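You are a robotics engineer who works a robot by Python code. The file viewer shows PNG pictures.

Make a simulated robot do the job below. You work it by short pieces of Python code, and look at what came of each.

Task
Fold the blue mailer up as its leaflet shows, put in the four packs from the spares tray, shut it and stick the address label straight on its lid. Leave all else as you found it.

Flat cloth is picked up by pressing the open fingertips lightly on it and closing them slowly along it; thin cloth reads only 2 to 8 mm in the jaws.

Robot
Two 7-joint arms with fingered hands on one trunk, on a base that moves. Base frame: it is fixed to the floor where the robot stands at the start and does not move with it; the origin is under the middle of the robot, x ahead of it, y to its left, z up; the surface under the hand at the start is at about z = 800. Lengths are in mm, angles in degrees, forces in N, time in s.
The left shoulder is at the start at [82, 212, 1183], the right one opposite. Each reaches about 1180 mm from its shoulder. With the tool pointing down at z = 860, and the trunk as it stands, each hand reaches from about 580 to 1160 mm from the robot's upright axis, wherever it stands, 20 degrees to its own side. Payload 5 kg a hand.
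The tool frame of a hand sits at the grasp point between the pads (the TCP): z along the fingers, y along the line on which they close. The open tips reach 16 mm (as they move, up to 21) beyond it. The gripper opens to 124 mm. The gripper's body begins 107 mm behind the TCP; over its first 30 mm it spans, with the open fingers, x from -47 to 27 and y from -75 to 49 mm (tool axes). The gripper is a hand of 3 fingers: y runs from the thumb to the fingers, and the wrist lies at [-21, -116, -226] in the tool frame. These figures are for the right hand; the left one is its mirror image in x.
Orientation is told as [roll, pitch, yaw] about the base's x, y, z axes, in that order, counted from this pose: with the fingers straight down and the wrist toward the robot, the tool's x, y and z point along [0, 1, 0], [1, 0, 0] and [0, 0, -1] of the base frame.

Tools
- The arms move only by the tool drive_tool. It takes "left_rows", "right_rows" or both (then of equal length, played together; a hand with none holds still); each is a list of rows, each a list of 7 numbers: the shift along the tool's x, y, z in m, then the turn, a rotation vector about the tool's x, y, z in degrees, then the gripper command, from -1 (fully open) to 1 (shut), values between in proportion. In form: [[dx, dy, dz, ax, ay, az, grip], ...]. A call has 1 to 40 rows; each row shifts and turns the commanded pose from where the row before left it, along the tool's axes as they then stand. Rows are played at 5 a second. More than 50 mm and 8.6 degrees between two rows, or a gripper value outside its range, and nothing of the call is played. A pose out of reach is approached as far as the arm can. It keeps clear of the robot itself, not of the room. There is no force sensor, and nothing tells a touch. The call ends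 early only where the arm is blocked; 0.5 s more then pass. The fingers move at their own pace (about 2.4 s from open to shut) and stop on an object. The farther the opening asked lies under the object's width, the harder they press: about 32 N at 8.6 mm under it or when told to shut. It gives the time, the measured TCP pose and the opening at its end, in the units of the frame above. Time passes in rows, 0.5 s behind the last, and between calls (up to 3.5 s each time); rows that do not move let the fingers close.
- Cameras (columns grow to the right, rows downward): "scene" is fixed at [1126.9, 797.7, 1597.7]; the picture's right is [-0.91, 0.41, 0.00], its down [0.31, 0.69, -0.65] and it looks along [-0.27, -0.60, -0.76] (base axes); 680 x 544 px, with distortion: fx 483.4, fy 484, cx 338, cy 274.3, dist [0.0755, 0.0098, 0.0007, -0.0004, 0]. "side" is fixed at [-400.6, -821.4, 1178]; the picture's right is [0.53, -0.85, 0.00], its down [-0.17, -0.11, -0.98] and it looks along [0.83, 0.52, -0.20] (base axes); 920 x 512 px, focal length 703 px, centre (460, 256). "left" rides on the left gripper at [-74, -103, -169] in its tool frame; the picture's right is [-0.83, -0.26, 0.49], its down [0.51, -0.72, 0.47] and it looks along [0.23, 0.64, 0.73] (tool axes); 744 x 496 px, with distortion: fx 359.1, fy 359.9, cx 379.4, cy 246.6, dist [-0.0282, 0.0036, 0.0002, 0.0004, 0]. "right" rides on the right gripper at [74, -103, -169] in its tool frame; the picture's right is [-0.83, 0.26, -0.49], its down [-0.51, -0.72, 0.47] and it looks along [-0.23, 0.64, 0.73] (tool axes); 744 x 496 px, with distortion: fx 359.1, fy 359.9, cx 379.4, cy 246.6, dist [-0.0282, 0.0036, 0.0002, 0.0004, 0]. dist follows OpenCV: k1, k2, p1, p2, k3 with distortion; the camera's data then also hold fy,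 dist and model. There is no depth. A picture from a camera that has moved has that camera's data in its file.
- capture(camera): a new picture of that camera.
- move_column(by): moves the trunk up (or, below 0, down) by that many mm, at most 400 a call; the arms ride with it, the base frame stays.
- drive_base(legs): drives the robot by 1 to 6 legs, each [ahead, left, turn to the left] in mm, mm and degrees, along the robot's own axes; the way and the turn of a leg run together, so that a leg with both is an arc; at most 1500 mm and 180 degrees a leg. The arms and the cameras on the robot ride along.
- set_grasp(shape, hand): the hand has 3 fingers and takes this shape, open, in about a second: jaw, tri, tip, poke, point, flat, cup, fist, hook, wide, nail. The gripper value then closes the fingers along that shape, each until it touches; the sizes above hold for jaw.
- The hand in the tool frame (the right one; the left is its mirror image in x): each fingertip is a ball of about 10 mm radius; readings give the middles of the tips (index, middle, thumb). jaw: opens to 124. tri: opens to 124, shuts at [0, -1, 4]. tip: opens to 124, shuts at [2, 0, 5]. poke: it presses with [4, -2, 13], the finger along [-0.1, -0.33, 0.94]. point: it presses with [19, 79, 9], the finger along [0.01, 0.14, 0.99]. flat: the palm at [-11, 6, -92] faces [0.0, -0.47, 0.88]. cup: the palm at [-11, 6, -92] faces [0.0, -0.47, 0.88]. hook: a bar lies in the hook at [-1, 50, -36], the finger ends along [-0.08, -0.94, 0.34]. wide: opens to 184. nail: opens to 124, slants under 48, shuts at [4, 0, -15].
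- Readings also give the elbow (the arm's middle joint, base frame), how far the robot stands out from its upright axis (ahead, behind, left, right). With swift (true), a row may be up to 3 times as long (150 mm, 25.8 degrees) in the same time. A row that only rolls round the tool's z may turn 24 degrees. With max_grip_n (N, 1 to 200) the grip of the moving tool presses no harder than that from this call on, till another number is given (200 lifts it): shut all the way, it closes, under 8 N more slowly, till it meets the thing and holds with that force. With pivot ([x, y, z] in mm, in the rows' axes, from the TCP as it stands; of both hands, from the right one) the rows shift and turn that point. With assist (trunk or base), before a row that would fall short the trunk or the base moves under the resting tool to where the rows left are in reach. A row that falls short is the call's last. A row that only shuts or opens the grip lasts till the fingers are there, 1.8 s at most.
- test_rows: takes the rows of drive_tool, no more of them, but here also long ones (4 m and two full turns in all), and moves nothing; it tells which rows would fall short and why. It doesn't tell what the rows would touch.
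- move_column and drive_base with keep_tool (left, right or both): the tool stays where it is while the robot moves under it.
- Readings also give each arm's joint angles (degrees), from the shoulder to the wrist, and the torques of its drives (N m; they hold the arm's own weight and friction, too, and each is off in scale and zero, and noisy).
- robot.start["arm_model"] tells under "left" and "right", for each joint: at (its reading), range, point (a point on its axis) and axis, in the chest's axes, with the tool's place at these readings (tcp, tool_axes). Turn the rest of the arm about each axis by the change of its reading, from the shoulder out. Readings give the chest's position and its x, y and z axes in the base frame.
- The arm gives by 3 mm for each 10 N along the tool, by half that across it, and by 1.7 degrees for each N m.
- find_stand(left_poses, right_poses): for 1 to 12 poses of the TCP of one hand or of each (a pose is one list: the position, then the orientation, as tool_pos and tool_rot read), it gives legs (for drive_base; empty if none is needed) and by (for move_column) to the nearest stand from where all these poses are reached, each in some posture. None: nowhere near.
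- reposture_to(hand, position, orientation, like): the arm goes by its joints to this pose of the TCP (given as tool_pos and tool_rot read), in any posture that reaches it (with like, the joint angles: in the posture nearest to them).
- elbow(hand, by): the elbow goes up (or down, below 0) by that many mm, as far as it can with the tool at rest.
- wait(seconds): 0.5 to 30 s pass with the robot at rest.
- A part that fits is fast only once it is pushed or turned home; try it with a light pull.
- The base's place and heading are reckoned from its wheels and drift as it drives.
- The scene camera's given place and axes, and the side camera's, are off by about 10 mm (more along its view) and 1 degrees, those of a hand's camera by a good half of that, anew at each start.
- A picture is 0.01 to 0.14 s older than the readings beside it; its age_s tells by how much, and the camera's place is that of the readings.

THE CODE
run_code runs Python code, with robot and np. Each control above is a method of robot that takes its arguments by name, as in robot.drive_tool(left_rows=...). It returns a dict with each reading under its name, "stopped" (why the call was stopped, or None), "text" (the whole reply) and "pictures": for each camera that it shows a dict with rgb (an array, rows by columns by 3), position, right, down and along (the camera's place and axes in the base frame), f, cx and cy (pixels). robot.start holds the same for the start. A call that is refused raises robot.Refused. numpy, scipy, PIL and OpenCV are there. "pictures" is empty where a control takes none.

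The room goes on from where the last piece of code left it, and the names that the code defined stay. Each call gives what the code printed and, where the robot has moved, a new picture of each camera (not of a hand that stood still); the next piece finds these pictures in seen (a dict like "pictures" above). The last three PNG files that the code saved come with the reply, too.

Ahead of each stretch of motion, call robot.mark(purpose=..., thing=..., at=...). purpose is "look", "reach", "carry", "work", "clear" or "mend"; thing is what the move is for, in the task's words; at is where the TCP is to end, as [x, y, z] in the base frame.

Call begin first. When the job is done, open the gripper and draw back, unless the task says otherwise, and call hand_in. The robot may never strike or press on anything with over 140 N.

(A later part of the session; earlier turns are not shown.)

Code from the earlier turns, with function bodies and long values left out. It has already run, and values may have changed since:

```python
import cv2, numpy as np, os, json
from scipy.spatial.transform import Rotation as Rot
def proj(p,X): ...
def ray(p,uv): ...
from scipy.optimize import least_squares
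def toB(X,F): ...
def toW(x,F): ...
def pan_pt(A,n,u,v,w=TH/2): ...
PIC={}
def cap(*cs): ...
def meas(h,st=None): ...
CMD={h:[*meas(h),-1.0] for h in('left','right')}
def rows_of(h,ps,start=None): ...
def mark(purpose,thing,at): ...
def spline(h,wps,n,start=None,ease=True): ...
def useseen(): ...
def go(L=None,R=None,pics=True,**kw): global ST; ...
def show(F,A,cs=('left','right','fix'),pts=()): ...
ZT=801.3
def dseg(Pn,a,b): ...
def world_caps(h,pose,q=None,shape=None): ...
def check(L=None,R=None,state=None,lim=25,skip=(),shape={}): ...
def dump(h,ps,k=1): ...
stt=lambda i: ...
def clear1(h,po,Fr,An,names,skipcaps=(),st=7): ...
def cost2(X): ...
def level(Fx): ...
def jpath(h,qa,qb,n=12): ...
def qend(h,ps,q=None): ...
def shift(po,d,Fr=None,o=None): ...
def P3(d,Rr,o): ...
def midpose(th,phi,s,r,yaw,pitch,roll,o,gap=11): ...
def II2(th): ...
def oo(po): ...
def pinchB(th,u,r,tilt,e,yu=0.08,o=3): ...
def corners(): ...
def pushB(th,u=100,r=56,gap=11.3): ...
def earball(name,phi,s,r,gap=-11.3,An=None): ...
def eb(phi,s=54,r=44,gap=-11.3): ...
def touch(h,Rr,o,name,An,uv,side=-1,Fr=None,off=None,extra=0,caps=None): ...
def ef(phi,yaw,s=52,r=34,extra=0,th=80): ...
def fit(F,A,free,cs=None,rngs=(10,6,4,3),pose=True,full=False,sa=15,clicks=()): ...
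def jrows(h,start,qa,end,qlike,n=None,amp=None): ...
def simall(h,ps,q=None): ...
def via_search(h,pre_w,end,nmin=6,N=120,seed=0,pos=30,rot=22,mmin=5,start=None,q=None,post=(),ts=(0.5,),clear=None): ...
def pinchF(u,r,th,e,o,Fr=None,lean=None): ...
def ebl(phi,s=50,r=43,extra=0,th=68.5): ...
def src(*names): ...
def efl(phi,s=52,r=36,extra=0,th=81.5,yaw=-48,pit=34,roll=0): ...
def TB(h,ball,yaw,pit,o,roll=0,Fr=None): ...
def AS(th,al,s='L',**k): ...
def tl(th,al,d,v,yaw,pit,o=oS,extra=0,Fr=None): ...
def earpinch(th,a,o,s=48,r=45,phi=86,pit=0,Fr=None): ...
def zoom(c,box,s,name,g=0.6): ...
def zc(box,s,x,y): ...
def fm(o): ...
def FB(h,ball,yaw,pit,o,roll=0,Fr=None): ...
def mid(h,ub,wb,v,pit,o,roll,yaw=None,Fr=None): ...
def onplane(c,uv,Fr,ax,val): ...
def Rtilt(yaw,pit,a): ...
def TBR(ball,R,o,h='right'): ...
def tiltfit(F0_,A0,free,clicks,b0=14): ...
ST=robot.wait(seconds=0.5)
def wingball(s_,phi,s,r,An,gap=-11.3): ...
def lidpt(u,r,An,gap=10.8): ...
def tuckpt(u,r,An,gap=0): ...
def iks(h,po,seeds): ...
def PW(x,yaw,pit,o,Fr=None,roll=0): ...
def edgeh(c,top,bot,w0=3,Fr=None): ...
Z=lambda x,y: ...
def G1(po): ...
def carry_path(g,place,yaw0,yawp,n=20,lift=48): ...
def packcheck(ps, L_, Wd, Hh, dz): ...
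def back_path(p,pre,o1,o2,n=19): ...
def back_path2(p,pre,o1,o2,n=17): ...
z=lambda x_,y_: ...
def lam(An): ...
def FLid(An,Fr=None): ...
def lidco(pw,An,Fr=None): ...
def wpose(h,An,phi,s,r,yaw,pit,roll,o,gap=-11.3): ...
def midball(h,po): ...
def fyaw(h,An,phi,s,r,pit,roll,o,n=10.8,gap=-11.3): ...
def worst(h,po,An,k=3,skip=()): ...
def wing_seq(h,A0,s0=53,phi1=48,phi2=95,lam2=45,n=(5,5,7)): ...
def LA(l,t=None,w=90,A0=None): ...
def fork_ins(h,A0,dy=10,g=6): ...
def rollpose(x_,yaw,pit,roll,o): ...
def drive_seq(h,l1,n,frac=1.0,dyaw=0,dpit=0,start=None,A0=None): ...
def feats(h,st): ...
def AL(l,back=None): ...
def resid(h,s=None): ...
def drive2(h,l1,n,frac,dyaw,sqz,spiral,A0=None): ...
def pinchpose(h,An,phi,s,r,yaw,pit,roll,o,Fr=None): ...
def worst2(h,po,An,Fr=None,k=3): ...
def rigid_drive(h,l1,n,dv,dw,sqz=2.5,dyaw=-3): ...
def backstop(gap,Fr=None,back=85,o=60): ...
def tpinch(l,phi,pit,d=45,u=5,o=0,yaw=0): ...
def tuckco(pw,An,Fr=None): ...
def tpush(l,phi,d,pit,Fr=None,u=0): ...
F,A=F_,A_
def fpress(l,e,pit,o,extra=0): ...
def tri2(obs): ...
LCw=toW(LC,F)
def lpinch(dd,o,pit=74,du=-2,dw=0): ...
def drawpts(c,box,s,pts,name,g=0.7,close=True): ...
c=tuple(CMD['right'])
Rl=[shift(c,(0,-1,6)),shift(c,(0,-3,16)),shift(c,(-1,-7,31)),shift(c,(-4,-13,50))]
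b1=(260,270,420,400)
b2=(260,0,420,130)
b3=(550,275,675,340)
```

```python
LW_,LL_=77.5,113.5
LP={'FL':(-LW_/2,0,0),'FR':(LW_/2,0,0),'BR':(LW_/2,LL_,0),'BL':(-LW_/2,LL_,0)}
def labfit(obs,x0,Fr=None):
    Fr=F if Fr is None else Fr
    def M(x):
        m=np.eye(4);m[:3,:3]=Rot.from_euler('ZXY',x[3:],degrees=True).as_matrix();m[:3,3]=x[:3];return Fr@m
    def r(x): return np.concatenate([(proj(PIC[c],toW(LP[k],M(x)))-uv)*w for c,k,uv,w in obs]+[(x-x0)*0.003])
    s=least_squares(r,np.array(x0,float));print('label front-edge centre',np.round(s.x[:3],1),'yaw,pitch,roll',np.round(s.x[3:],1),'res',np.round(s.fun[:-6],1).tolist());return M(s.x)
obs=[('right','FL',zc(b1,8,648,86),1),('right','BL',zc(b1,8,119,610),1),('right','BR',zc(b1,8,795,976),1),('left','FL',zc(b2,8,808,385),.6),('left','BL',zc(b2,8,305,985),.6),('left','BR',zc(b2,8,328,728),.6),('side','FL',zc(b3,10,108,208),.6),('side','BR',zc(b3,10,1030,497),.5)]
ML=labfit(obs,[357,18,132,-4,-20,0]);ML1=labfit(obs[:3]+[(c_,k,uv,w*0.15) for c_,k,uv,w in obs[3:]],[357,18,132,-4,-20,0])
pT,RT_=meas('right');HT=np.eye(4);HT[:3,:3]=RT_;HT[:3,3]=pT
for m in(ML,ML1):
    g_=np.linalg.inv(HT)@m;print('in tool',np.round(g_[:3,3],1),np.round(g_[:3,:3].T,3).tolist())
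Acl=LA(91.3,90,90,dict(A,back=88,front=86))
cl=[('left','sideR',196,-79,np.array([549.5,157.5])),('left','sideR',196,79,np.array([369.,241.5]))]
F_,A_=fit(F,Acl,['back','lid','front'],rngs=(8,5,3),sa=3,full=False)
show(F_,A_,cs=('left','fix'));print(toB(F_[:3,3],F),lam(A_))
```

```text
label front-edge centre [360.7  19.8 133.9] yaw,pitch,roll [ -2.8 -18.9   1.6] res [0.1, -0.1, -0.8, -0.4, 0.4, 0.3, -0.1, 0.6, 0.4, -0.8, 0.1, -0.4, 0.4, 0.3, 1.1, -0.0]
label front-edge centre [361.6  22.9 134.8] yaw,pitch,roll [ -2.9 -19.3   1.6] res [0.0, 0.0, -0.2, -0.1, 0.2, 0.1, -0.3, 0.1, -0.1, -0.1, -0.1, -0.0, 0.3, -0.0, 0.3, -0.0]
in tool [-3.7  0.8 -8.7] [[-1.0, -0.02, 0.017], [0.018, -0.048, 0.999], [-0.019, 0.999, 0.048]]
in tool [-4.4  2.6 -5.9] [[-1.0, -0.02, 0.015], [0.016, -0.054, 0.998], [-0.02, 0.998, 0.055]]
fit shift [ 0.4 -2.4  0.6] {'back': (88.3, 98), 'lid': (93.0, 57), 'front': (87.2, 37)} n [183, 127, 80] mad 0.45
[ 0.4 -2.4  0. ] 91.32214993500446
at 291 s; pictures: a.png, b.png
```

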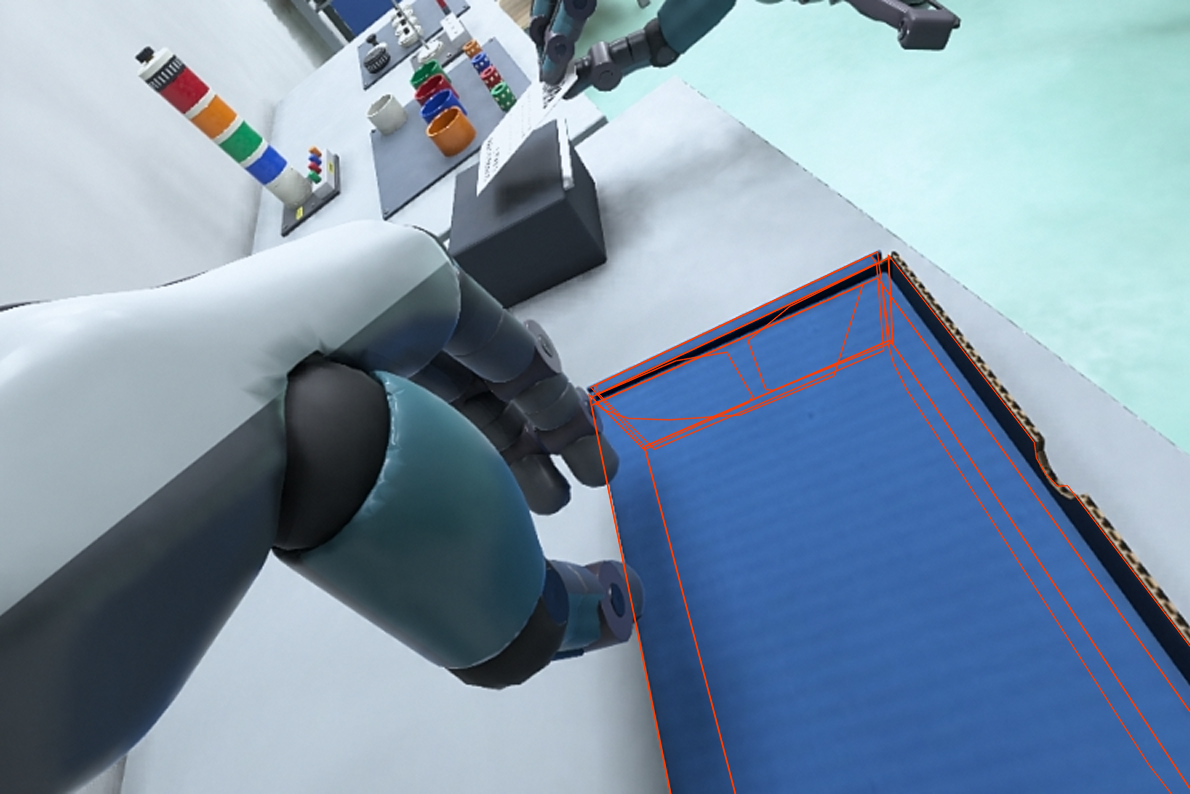

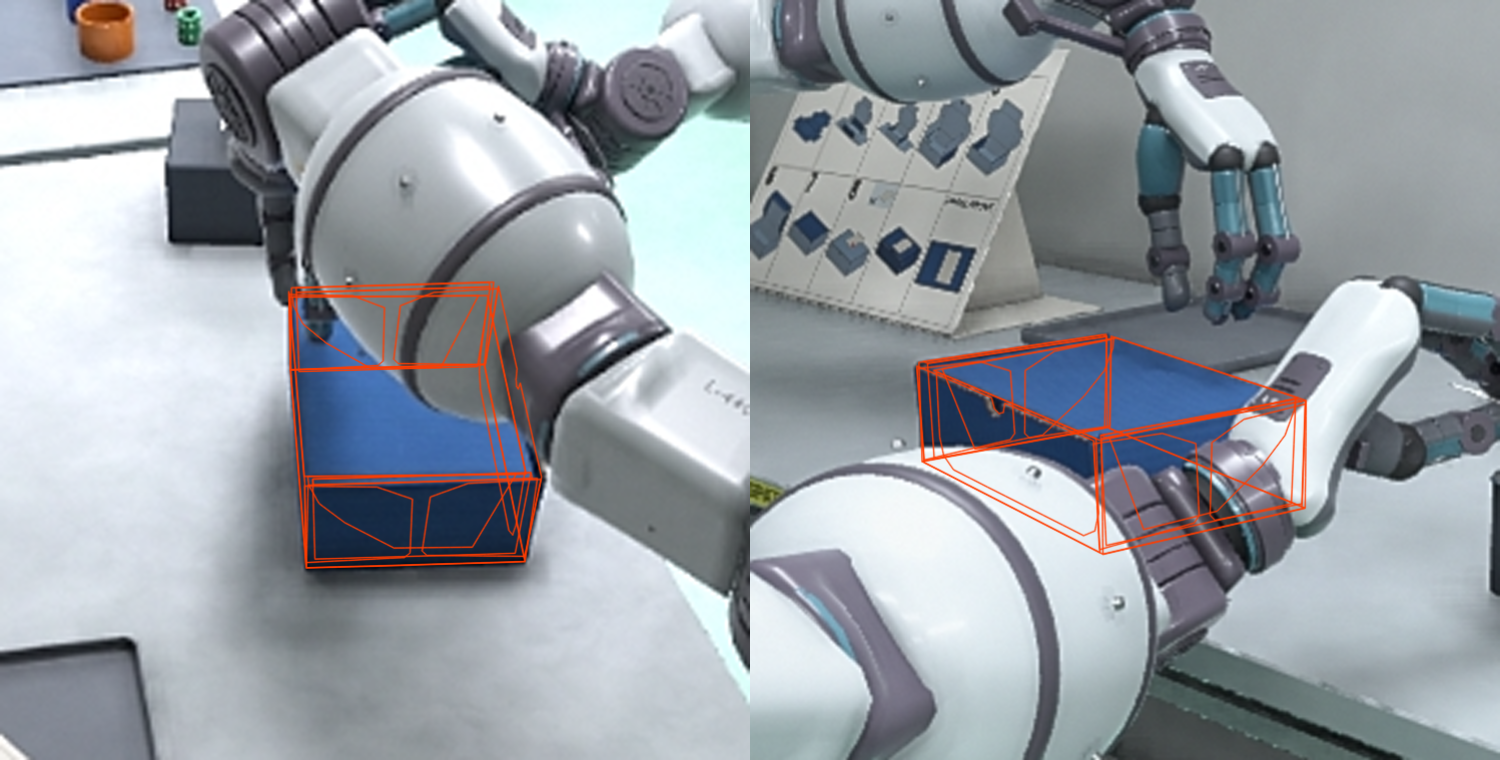

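```python
F,A=F_,A_
GL=np.linalg.inv(HT)@ML;GL[1,3]-=1.5
def lidtop(v): return 73.4+1.3-(81-v)*np.tan(np.radians(lam(A)-90))
def labpose(uc,vfar,gap,tilt,yaw=0,roll=0,G=None):
    G=GL if G is None else G;m=np.eye(4);m[:3,:3]=Rot.from_euler('ZXY',[yaw,-tilt,roll],degrees=True).as_matrix()
    m[:3,3]=np.array([uc,vfar,lidtop(vfar)+gap])-m[:3,:3]@[0,LL_,0];H=F@m@np.linalg.inv(G);return (H[:3,3],H[:3,:3],1.)
preP=labpose(19,58,9,19)
c=tuple(CMD['right'])
Rc=spline('right',[labpose(290,100,27,19,-2),labpose(160,58,25,19),labpose(55,57,18,19),preP],11)
q,e,m,dq,Q=simall('right',Rc);print(len(Rc),np.round(Q[-1]),e,m,dq);dump(0,Rc[-1:])
gp=np.array([[a,b,0] for a in np.linspace(-LW_/2,LW_/2,9) for b in np.linspace(0,LL_,12)])
def labpts(po): 
    H=np.eye(4);H[:3,:3]=po[1];H[:3,3]=po[0];return toW(gp,H@GL)
lc=world_caps('left',(*meas('left'),CMD['left'][2]))
print('label-left hand',[round(min(dseg(labpts(po),a,b)-r for nm,a,b,r in lc)) for po in Rc],'low',[round(labpts(po)[:,2].min()-ZT) for po in Rc])
check(None,Rc,(F,A),lim=45,skip=('packs','label'))
r=robot.test_rows(right_rows=rows_of('right',Rc));print(r['text'][:40])
if 'every row is in reach' in r['text']:
    mark('carry','address label to the mailer lid',Rc[-1][0]);go(None,Rc)
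```

```text
11 [ 57.  37. -65. 125. 111.  63. -92.] 0.004834025299613106 15.374292996800648 4.5363664094611025
0 [ 15.4 -40.7 118.3] d [  2.  96. -28.] y [-2. 28. 96.] g 1.0
label-left hand [231, 205, 176, 145, 113, 80, 51, 26, 21, 25, 30] low [99, 102, 103, 102, 102, 100, 99, 97, 94, 90, 84]
  joints {'right': (15, 6, array([ 56.,  52., -60., 129., 113.,  59., -80.]))} {'left': array([105.,  34., -70.,  89.,  95., -68., -26.]), 'right': array([ 57.,  37., -65., 125., 111.,  63., -92.])}
every row is in reach
right fingertips a
t 293.8
left B [ 17.2  70.5 127.5] err [ 0.9 -3.8 -0.5] rot [ 0.2 -0.4 -0.3] open 31.7 q [104.9, 34.0, -69.6, 88.8, 95.3, -68.0, -25.6] elbow [-463. -156.  276.]
   tips [[41.6, 64.5, 123.0], [41.2, 88.0, 123.3], [-7.7, 68.0, 124.4]] tool [[-8.1, 23.6, 5.2], [15.3, 25.6, 3.4], [0.3, -25.1, 2.9]] tq [41.31, -3.31, 16.51, -0.17, 1.24, 1.45, -0.84]
right B [ 13.8 -41.6 119.2] err [-1.6 -0.9  0.9] rot [-0.3 -0.   0.2] open 0.0 q [56.8, 36.5, -65.2, 125.6, 110.6, 62.6, -92.2] elbow [ 420. -503.   24.]
   tips [[5.6, -35.6, 121.8], [30.1, -36.6, 122.6], [13.6, -41.4, 108.2]] tool [[8.2, 4.4, 4.9], [-16.3, 4.3, 4.0], [0.5, -10.5, 3.3]] tq [21.53, 6.62, 11.64, 15.14, -1.32, 0.0, 0.44]
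at 294 s; pictures: scene, right, side
```

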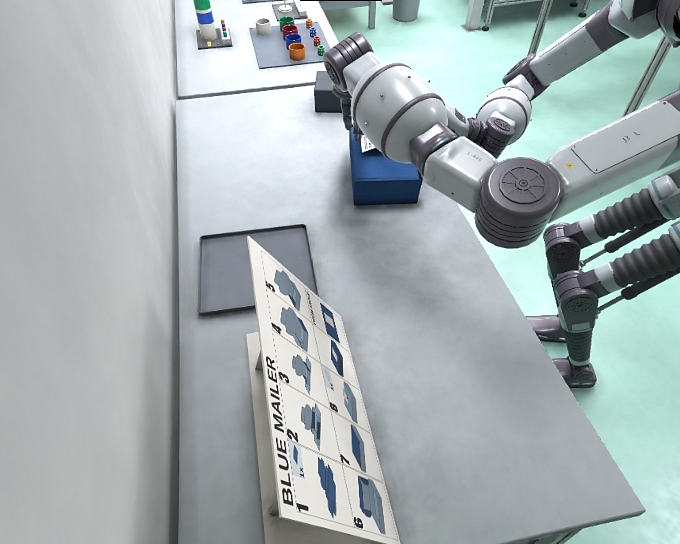

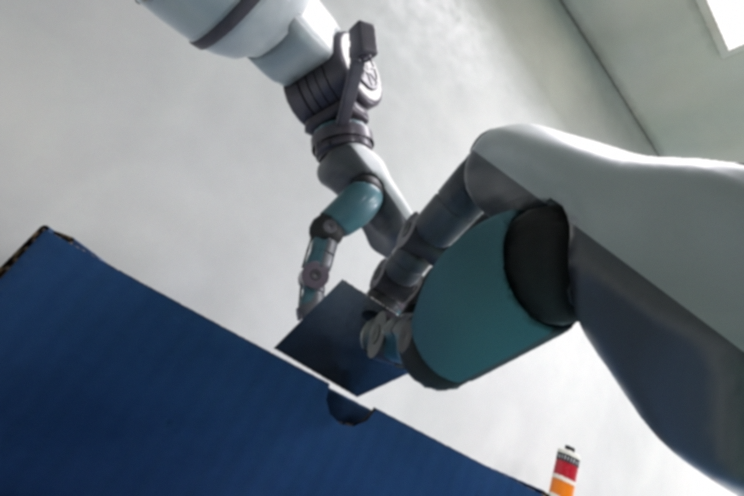

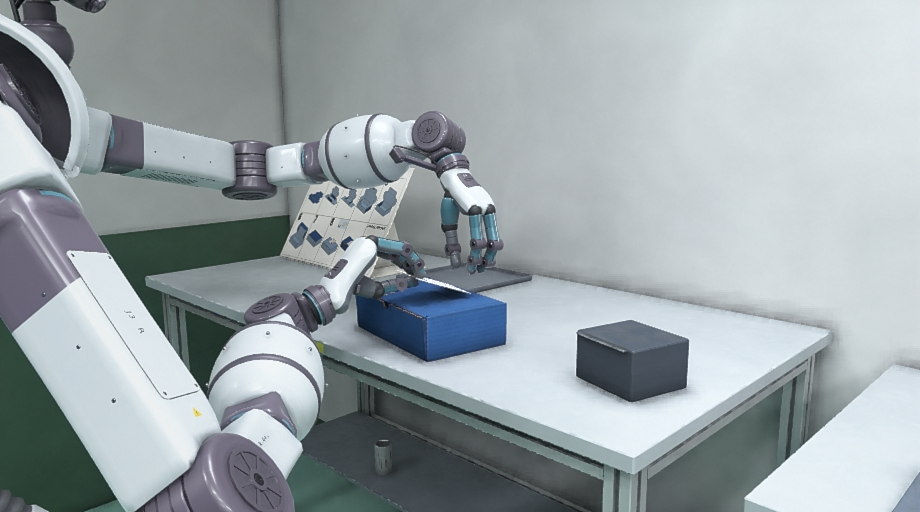

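```python
useseen();cap('left')
pT,RT_=meas('right');HT=np.eye(4);HT[:3,:3]=RT_;HT[:3,3]=pT
pred=toW(np.array(list(LP.values()),float),HT@GL)
lidq=np.array([toW(pan_pt(A,'lid',u_,v_,0),F) for u_,v_ in((-111.5,151.5),(111.5,151.5),(111.5,306),(-111.5,306))])
drawpts('left',(340,140,744,496),3.5,[pred,lidq],'a',1.0);print(np.round(toB(pred,F),1).tolist())
zoom('left',(340,140,744,496),3.5,'b',1.0)
```

```text
[[-21.3, -50.3, 121.1], [56.2, -50.0, 121.1], [55.8, 57.1, 83.6], [-21.7, 56.8, 83.6]]
at 294 s; pictures: a.png, b.png
```

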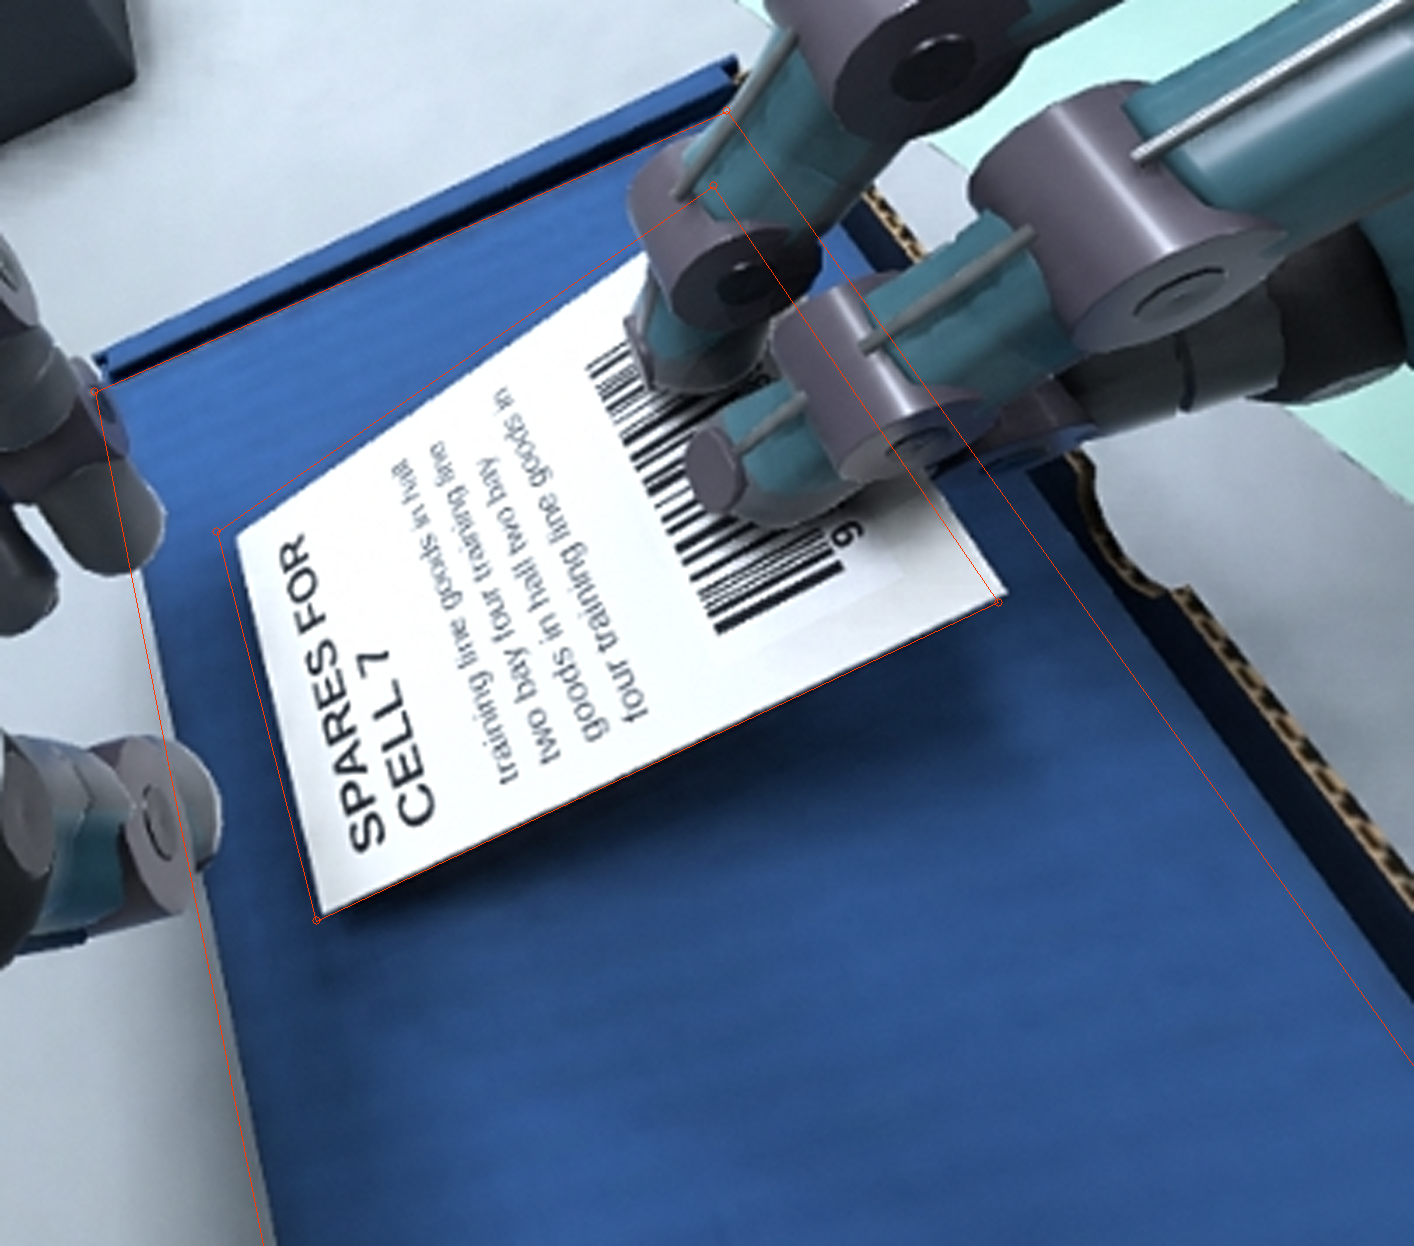

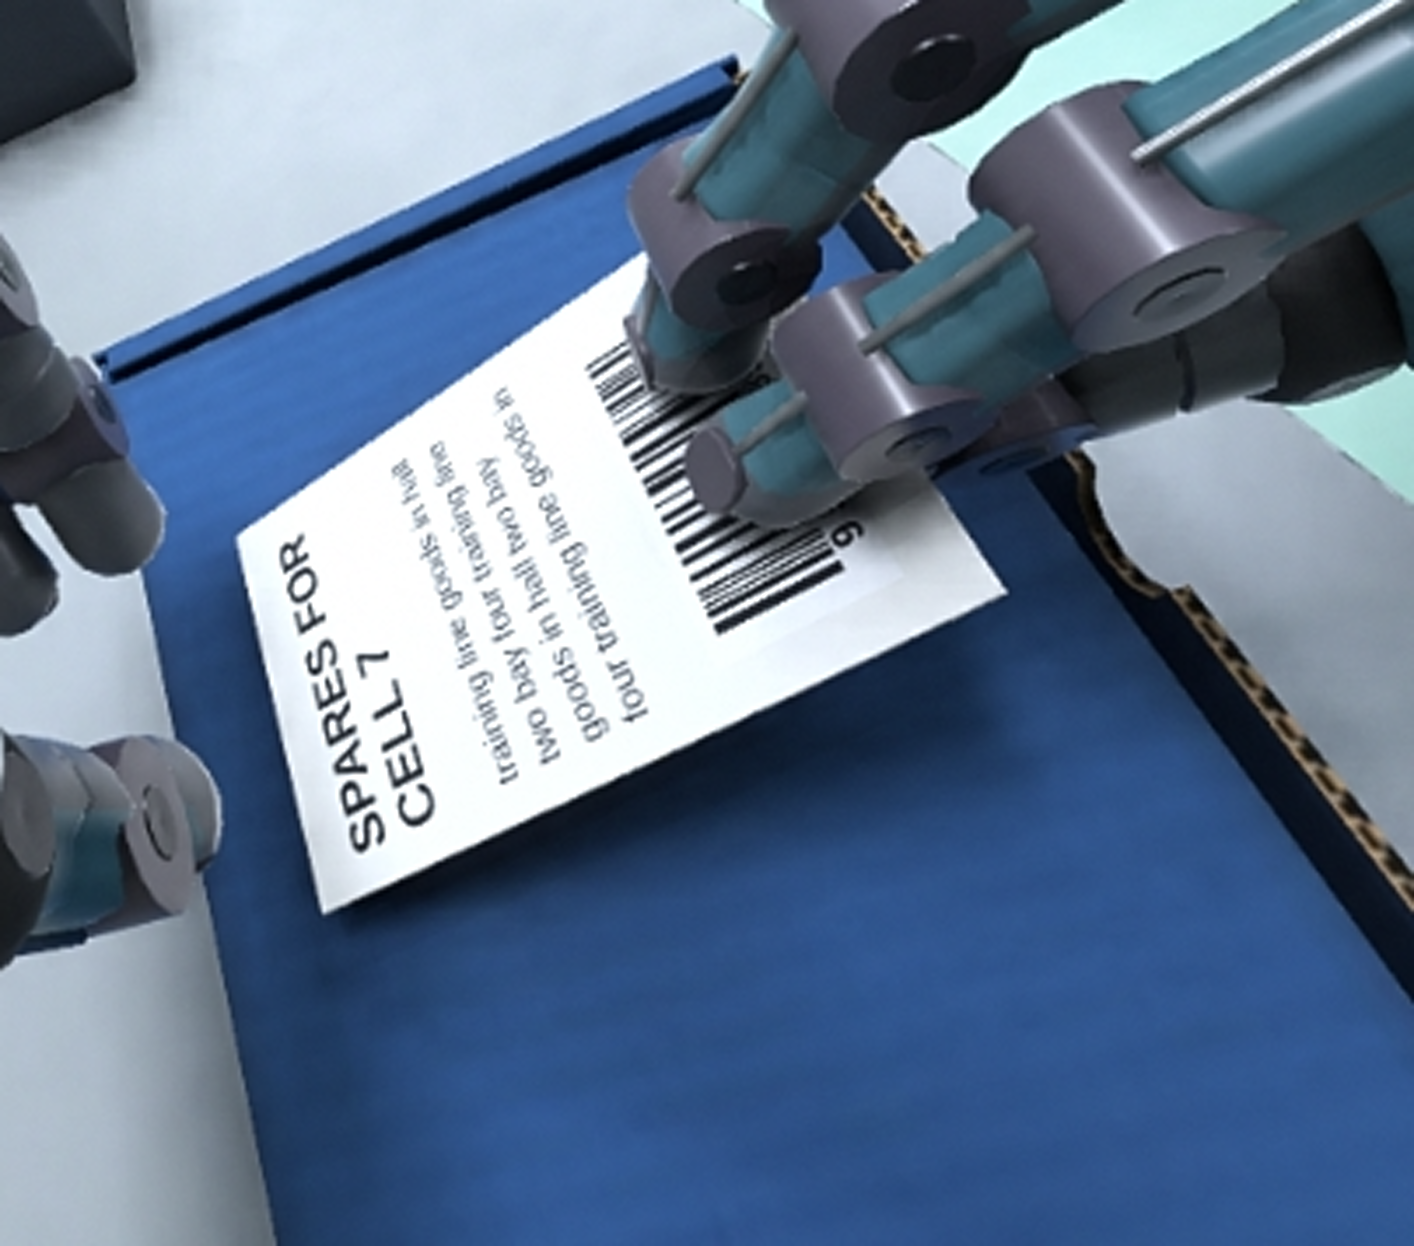

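```python
bx=(340,140,744,496);z=lambda x_,y_: zc(bx,3.5,x_,y_)
def ang(a,b): d=b-a;return np.degrees(np.arctan2(d[1],d[0]))
bk=[onplane('left',z(*p),F,2,74.7) for p in((275,1243),(203,875),(142,575))];print('back',np.round(bk,1).tolist(),ang(bk[0],bk[2]))
fr=[onplane('left',z(*p),F,2,71.2) for p in((1414,1003),(1033,487))];print('front',np.round(fr,1).tolist(),ang(*fr))
rt=[onplane('left',z(115,383),F,2,74.7),onplane('left',z(700,122),F,2,71.3)];print('right',np.round(rt,1).tolist(),ang(rt[1],rt[0])-90)
obs=[('left','FL',z(1008,593),1),('left','BL',z(324,914),1),('left','BR',z(237,539),1),('right','FL',np.array([342.6,280.]),.5),('right','BL',np.array([274.5,347.5]),.5),('right','BR',np.array([359.5,395.5]),.5)]
M2=labfit(obs,[17,-50,121,0,-19,0]);print(np.round(toB(toW(np.array(list(LP.values()),float),M2),F),1).tolist())
for h_ in(80,82,84): a,b=onplane('left',z(324,914),F,2,h_),onplane('left',z(237,539),F,2,h_);print(h_,np.round(a,1),np.round(b,1),round(ang(a,b),1),round(np.linalg.norm(a-b),1))
```

```text
back [[-63.3, 78.9, 74.7], [-5.7, 78.4, 74.7], [58.5, 78.4, 74.7]] -0.24112278915243893
front [[-69.8, -77.4, 71.2], [10.3, -77.2, 71.2]] 0.1470258727497587
right [[110.9, 75.4, 74.7], [111.2, -67.5, 71.3]] 0.10452860433829869
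label front-edge centre [ 17.3 -52.  122.3] yaw,pitch,roll [  0.2 -20.1   3.2] res [0.5, -1.0, -0.7, 0.7, -0.7, -2.1, -1.5, -0.4, -1.8, -0.1, -2.0, 1.8]
[[-21.4, -51.4, 124.4], [55.9, -52.6, 120.3], [55.5, 54.0, 81.3], [-21.8, 55.2, 85.3]]
80 [-20.2  56.2  80. ] [54.5 54.3 80. ] -1.5 74.7
82 [-20.7  55.7  82. ] [53.3 53.7 82. ] -1.5 74.0
84 [-21.2  55.1  84. ] [52.1 53.2 84. ] -1.5 73.3
at 294 s; pictures: none, as the robot has not moved
```

```python
errR=pT-CMD['right'][0];rotR=RT_@CMD['right'][1].T
GL=np.linalg.inv(HT)@M2
def cmdR(po): return (po[0]-errR*np.array([1,1,0.3]),rotR.T@po[1],po[2])
def pitchabout(po,dp,off=(0,-3,4)):
    pv=po[0]+po[1]@np.array(off,float);Rr=Rot.from_rotvec(F[:3,0]*np.radians(dp)).as_matrix()@po[1];return (pv-Rr@np.array(off,float),Rr,po[2])
p1=cmdR(labpose(19,57.5,4,20,0.3));p2=cmdR(labpose(19,57.5,0,19.5,0.3));Rd=[p1,p2,pitchabout(p2,-5),pitchabout(p2,-10),pitchabout(p2,-10)]
dump(0,Rd[-1:]);print(sorted([(round(v,1),k) for k,v in clear1('right',Rd[-1],F,A,['front','lid','spineR']).items()])[:3])
pL,RL_=meas('left');cL=tuple(CMD['left']);errL=pL-cL[0];tl=np.array(ST['left_fingertips'])
dR=F[:3,:3]@Rot.from_euler('zyx',[4,-1.6,3],degrees=True).as_matrix()@F[:3,:3].T
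def lpress(v,w,u=19):
    Rm=dR@RL_;mid=(tl[0]+tl[2])/2;p=toW([u,v,w],F)-Rm@mid;return (p-errL,dR@cL[1],cL[2])
po=lpress(48.5,87.5);print(np.round(toB(po[0]+errL+tl@(dR@RL_).T,F),1).tolist())
Ld=[lpress(61,118),lpress(53,107),lpress(49,97),lpress(48.5,90.5),lpress(48.5,87)]
check(Ld,Rd,None,lim=30,skip=('packs','label'))
mark('carry','address label: far edge down on the lid, pinned by the left fingers',Rd[-1][0])
go(Ld,Rd);print(resid('left'),resid('right'))
```

```text
0 [ 17.7 -37.5 109. ] d [  1.  90. -43.] y [-8. 43. 90.] g 1.0
[(np.float64(6.9), ('thb', 7, 'front')), (np.float64(8.9), ('thb', 7, 'lid')), (np.float64(10.9), ('thb', 8, 'lid'))]
[[43.7, 48.4, 87.5], [41.7, 71.9, 88.9], [-5.7, 48.6, 87.5]]
  joints {'left': (49, 2, array([103.,  37., -71.,  95.,  89., -62., -19.])), 'right': (15, 3, array([  59.,   38.,  -64.,  129.,  126.,   62., -102.]))} {'left': array([102.,  37., -71.,  94.,  89., -61., -20.]), 'right': array([  59.,   38.,  -64.,  129.,  126.,   62., -102.])}
t 295.3
left B [18.  52.4 96.3] err [-0.  -3.9  4.8] rot [ 0.4  0.4 -0.4] open 30.3 q [101.8, 36.6, -70.5, 95.2, 88.3, -62.1, -19.4] elbow [-480. -171.  259.]
   tips [[42.8, 48.3, 92.0], [39.7, 70.6, 92.5], [-6.4, 49.1, 93.4]] tool [[-8.1, 23.6, 5.2], [14.4, 24.3, 4.3], [0.9, -24.7, 2.1]] tq [33.23, -3.53, 10.41, -1.54, 0.32, 0.66, -0.91]
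right B [ 17.2 -38.4 107.4] err [-0.5 -0.9 -1.6] rot [ 0.1 -0.1  0. ] open 0.0 q [58.9, 38.1, -64.4, 128.5, 125.5, 61.8, -101.9] elbow [ 434. -491.   36.]
   tips [[8.7, -32.3, 108.6], [32.1, -31.9, 109.6], [17.5, -40.0, 96.5]] tool [[8.2, 4.4, 4.9], [-15.2, 3.6, 5.1], [0.5, -10.5, 3.3]] tq [23.13, 6.61, 12.86, 14.72, -1.79, -0.22, 0.44]
[-0.5 -0.7 -0. ] [-1.1  0.   0. ]
at 295 s; pictures: scene, right, left, side
```

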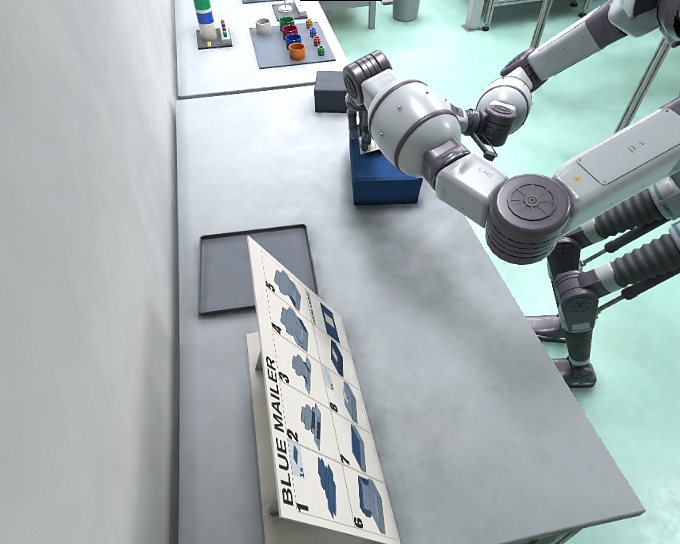

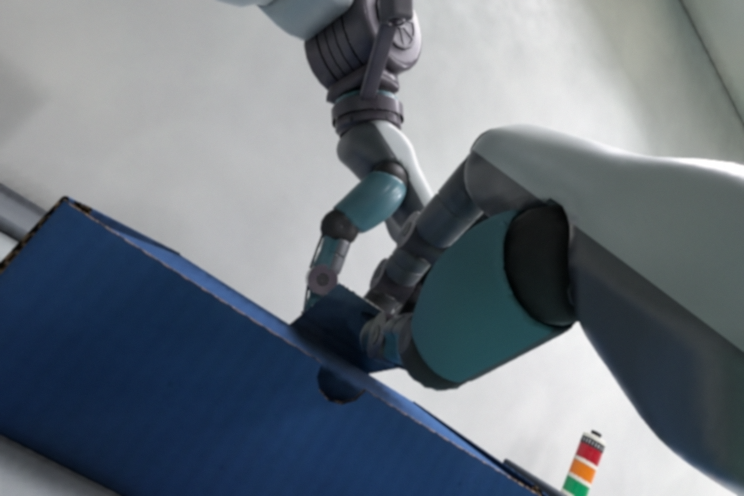

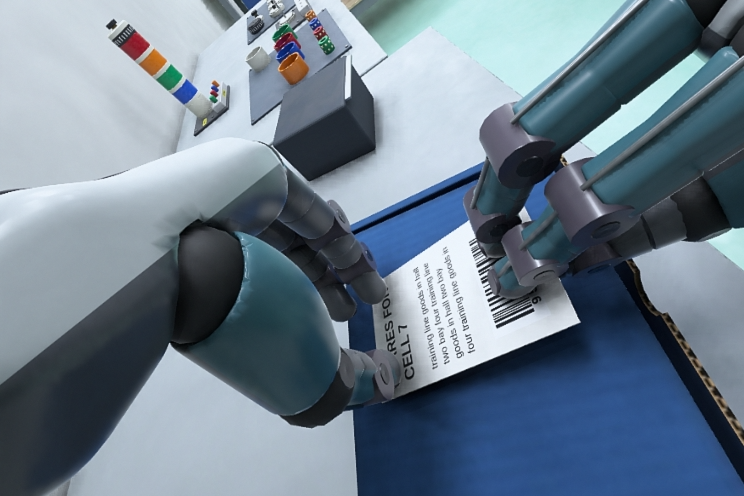

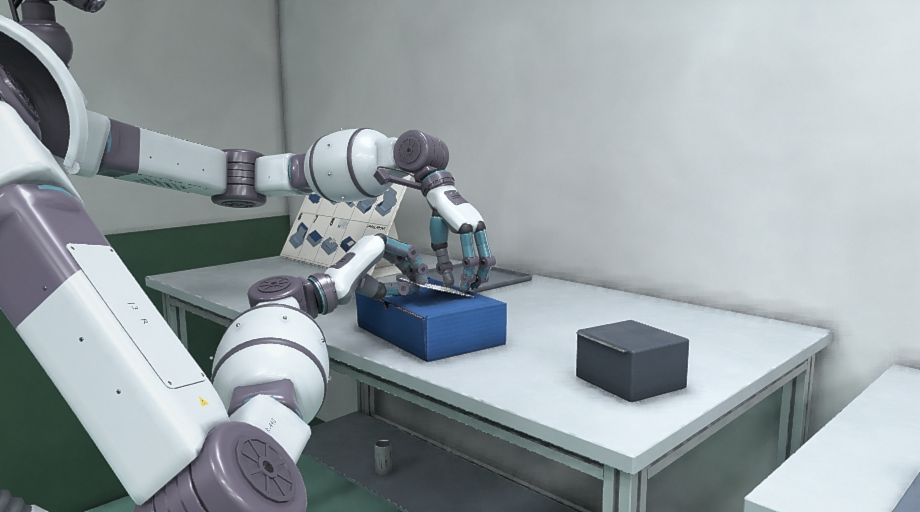

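```python
useseen()
b1=(270,260,430,400);b2=(340,190,640,430);b3=(370,255,510,325)
zoom('right',b1,8,'a',0.5);zoom('left',b2,4.5,'b',0.9);zoom('side',b3,10,'c',1.0)
```

```text
at 295 s; pictures: a.png, b.png, c.png
```

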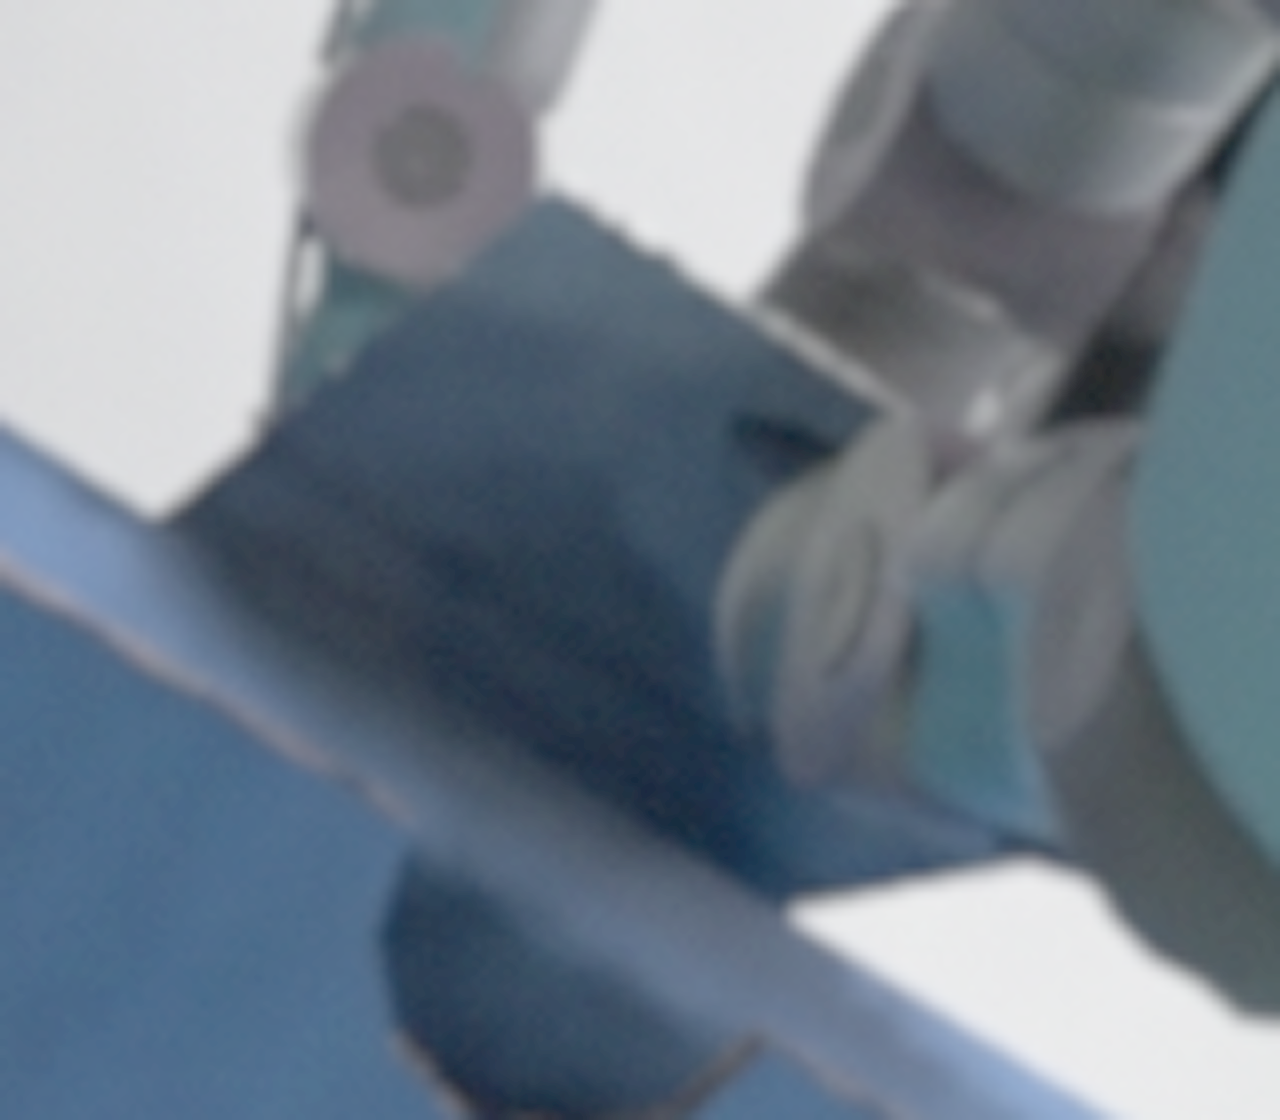

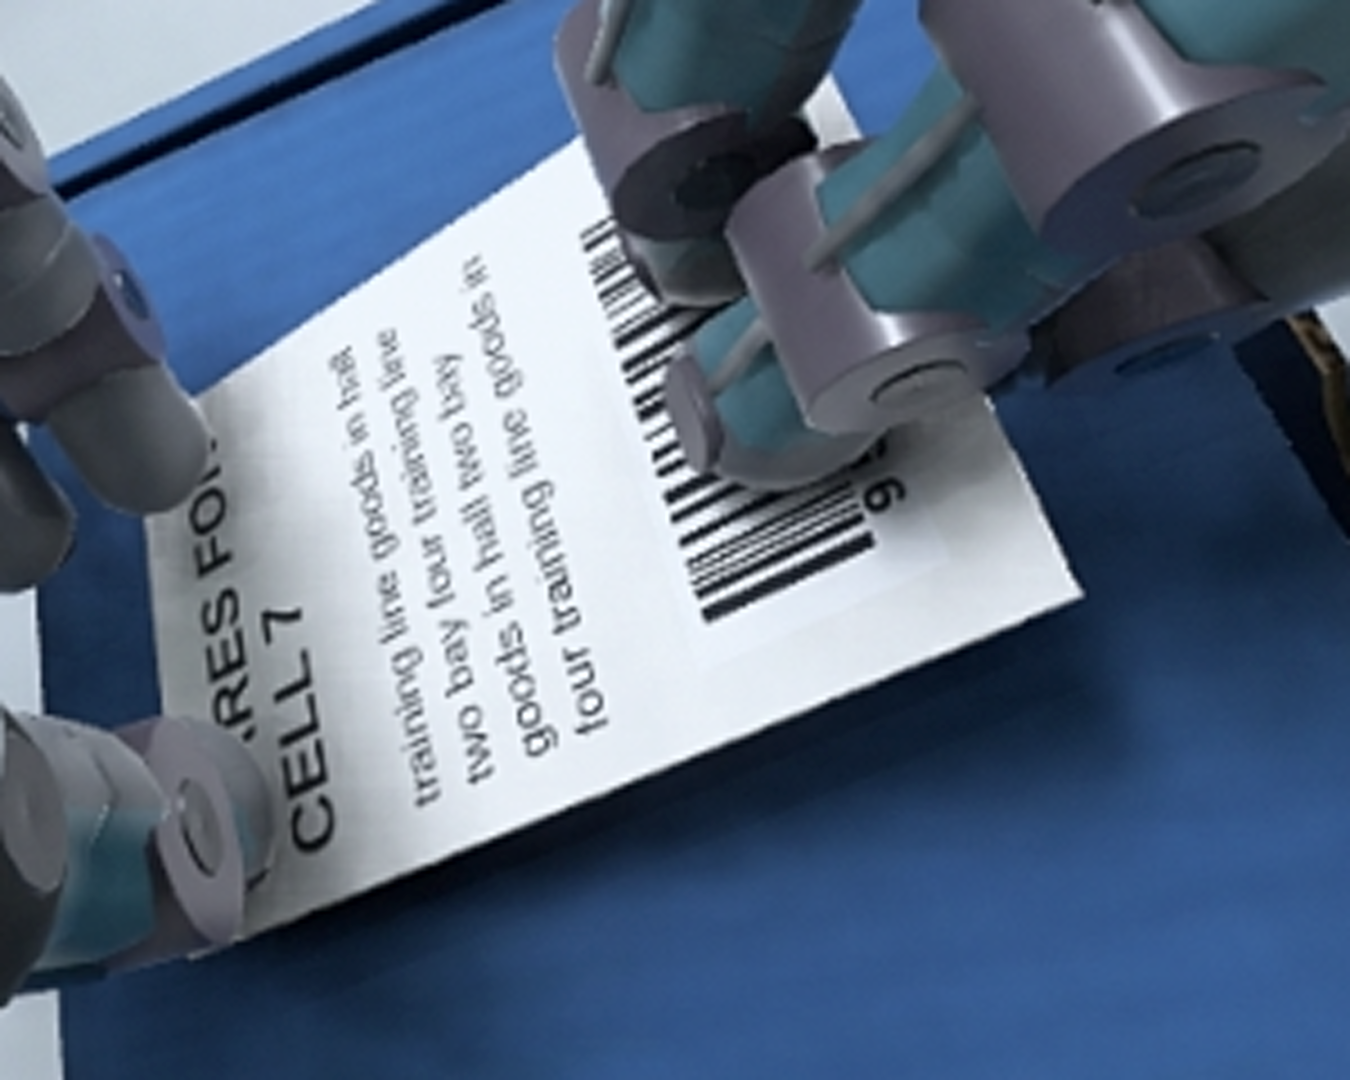

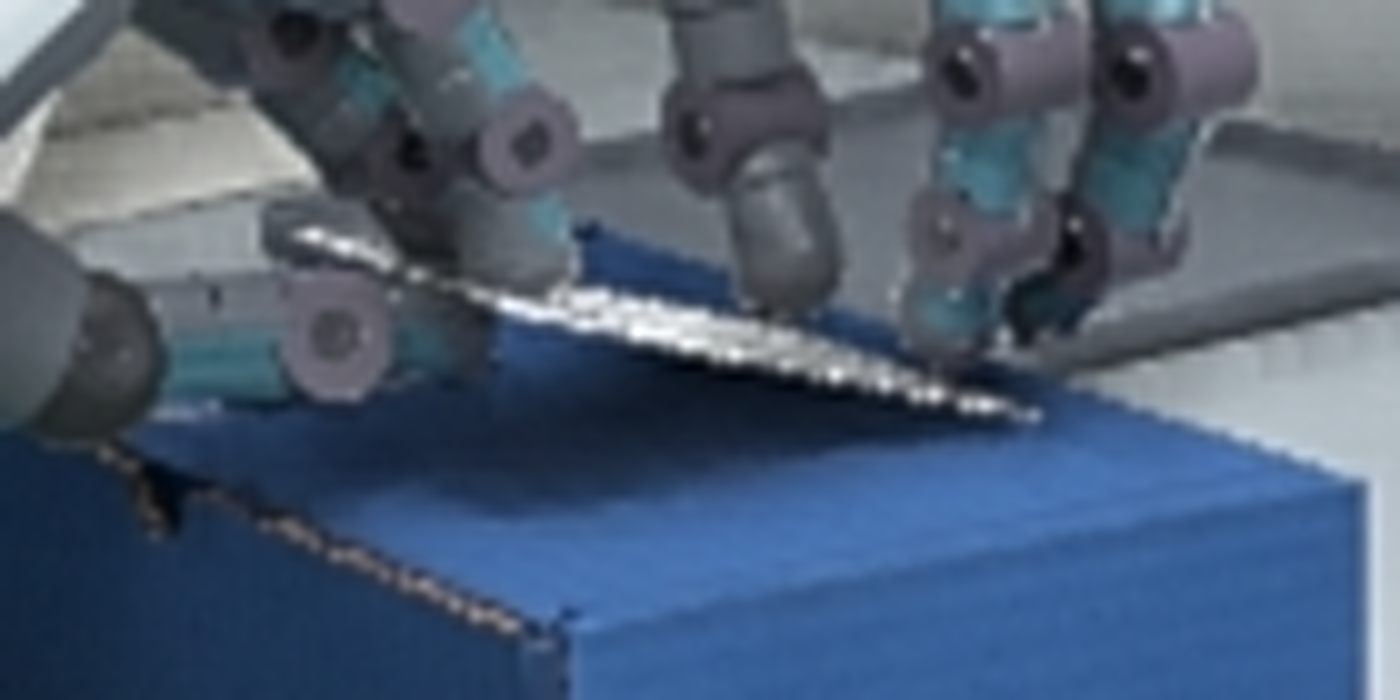

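```python
z=lambda x_,y_: zc(b2,4.5,x_,y_)
bk=[onplane('left',z(*p),F,2,74.7) for p in((62,1078),(35,595))];print('back',np.round(bk,1).tolist(),ang(*bk))
fe=[onplane('left',z(*p),F,2,75) for p in((180,965),(161,712),(144,520))];print('far edge',np.round(fe,1).tolist(),ang(fe[0],fe[2]))
obs=[('left','FL',z(1083,595),1),('left','BL',z(180,965),.6),('left','FR',z(827,66),.6),('right','FL',zc(b1,8,553,186),.6),('side','BR',zc(b3,10,1045,418),.6),('side','FL',zc(b3,10,290,230),.5)]
M3=labfit(obs,[19,-50,112,0,-19,0]);print(np.round(toB(toW(np.array(list(LP.values()),float),M3),F),1).tolist())
```

```text
back [[-27.6, 77.9, 74.7], [38.8, 77.7, 74.7]] -0.17873083468813145
far edge [[-18.2, 59.5, 75.0], [14.6, 58.4, 75.0], [44.1, 57.9, 75.0]] -1.470649529422877
label front-edge centre [ 19.7 -51.7 102.8] yaw,pitch,roll [  0.8 -15.2   9.9] res [0.0, -0.1, -1.7, 1.2, 0.4, -1.9, -0.7, 0.7, -1.4, 2.7, -0.6, -0.1]
[[-18.5, -50.5, 109.2], [57.9, -52.9, 96.3], [56.3, 56.6, 66.6], [-20.1, 59.0, 79.5]]
at 295 s; pictures: none, as the robot has not moved
```

```python
def edgefit(pts,corners,x0,wfar=None):
    def M(x):
        m=np.eye(4);m[:3,:3]=Rot.from_euler('ZXY',x[3:6],degrees=True).as_matrix();m[:3,3]=x[:3];return F@m
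    def r(x):
        W_,L_=x[6],x[7];P_={'FL':(-W_/2,0,0),'FR':(W_/2,0,0),'BR':(W_/2,L_,0),'BL':(-W_/2,L_,0)};m=M(x);e=[]
        for c,k1,k2,uv in pts:
            o=toB(np.array(PIC[c]['position']),m);d=m[:3,:3].T@ray(PIC[c],uv);q_=o-d*o[2]/d[2];a,b=np.array(P_[k1]),np.array(P_[k2]);t=(b-a)/np.linalg.norm(b-a);e.append(np.cross(t,q_-a)[2]*2)
        for c,k,uv,w in corners: e+=list((proj(PIC[c],toW(P_[k],m))-uv)*w)
        if wfar is not None: e+=[(toB(toW(P_[k],m),F)[2]-wfar)*1.0 for k in('BL','BR')]
        return np.r_[e,(x[6]-76.5)*.3,(x[7]-114)*.3]
    s=least_squares(r,np.r_[x0,76.5,114.]);print(np.round(s.x,1).tolist(),'res',np.round(s.fun,1).tolist());return s.x,M(s.x)
pts=[('left','BL','BR',z(161,712)),('left','BL','BR',z(144,520)),('left','FL','BL',z(250,935)),('left','FL','BL',z(650,770)),('left','FR','BR',z(200,398)),('left','FR','BR',z(578,140)),('left','FL','FR',z(988,400)),('left','FL','FR',z(858,137))]
xx,M3=edgefit(pts,[('left','FL',z(1083,595),1),('right','FL',zc(b1,8,553,186),.4),('side','BR',zc(b3,10,1045,418),.5)],[19,-50,112,0,-19,0],wfar=75)
print(np.round(toB(toW(np.array(list(LP.values()),float),M3),F),1).tolist())
```

```text
[19.3, -50.6, 109.7, -0.3, -17.7, 0.3, 75.9, 114.3] res [0.3, -0.3, -0.1, -0.4, 0.2, -0.1, -0.0, 0.5, -0.4, -0.3, -0.3, 0.0, -0.6, -0.0, 0.1, -0.2, -0.2, 0.1]
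[[-19.4, -50.3, 109.9], [58.1, -50.9, 109.5], [58.7, 57.2, 75.0], [-18.8, 57.8, 75.4]]
at 295 s; pictures: none, as the robot has not moved
```

```python
c=tuple(CMD['right']);cL=tuple(CMD['left'])
o1=shift(c,(0,0,0),o=11)
mark('clear','address label: let go of its front edge',shift(c,(0,-48,12))[0])
go(None,[o1])
Rw=[shift(o1,(0,-9,1)),shift(o1,(0,-21,2.5)),shift(o1,(0,-35,6)),shift(o1,(4,-52,14),o=20)]
go([cL,cL,shift(cL,(0,0,-1.5)),shift(cL,(0,0,-3.5))],Rw);print(resid('left'))
```

```text
t 296.8
left B [18.7 52.8 95.7] err [ 0.7 -3.5  4.2] rot [ 0.4  0.4 -0.5] open 29.8 q [101.8, 36.6, -70.5, 95.1, 88.2, -62.1, -19.5] elbow [-481. -172.  258.]
   tips [[43.5, 48.7, 91.4], [40.4, 71.0, 91.9], [-7.3, 48.4, 91.1]] tool [[-8.1, 23.6, 5.2], [14.4, 24.3, 4.3], [0.0, -26.5, 3.8]] tq [33.83, -1.51, 11.77, -0.78, 0.52, 0.57, -0.97]
right B [ 17.4 -38.3 107.6] err [-0.2 -0.8 -1.4] rot [-0.  -0.1  0. ] open 15.1 q [58.9, 38.1, -64.3, 128.6, 125.7, 61.9, -102.1] elbow [ 434. -491.   36.]
   tips [[8.7, -27.3, 118.8], [32.8, -26.4, 120.2], [18.5, -44.8, 85.9]] tool [[7.6, 15.5, 5.0], [-16.5, 15.3, 5.5], [0.7, -22.4, 3.5]] tq [22.9, 6.26, 12.7, 15.07, -1.79, -0.17, 0.38]
t 298.2
left B [17.9 50.2 90.4] err [-0.1 -6.1  2.4] rot [ 0.3  0.4 -0.4] open 31.0 q [101.4, 36.7, -70.6, 95.3, 88.0, -61.8, -19.4] elbow [-483. -171.  253.]
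   tips [[42.7, 46.1, 86.1], [39.6, 68.4, 86.6], [-8.5, 46.4, 85.5]] tool [[-8.1, 23.6, 5.2], [14.4, 24.3, 4.3], [0.7, -26.8, 4.0]] tq [36.6, -2.97, 13.29, -1.03, 0.17, 1.29, -0.9]
right B [ 22.3 -90.9 124. ] err [ 0.6 -1.4  1. ] rot [-0.  -0.1  0. ] open 21.8 q [56.1, 40.9, -65.3, 135.7, 124.3, 65.2, -104.4] elbow [ 449. -518.   42.]
   tips [[12.4, -77.5, 138.6], [36.5, -78.5, 140.3], [23.7, -98.5, 103.8]] tool [[8.5, 19.7, 5.7], [-15.7, 18.9, 4.3], [0.3, -21.5, 1.9]] tq [19.19, 7.94, 11.11, 14.25, -1.59, -0.33, 0.42]
[-0.6 -0.1  0. ]
at 298 s; pictures: scene, right, left, side
```

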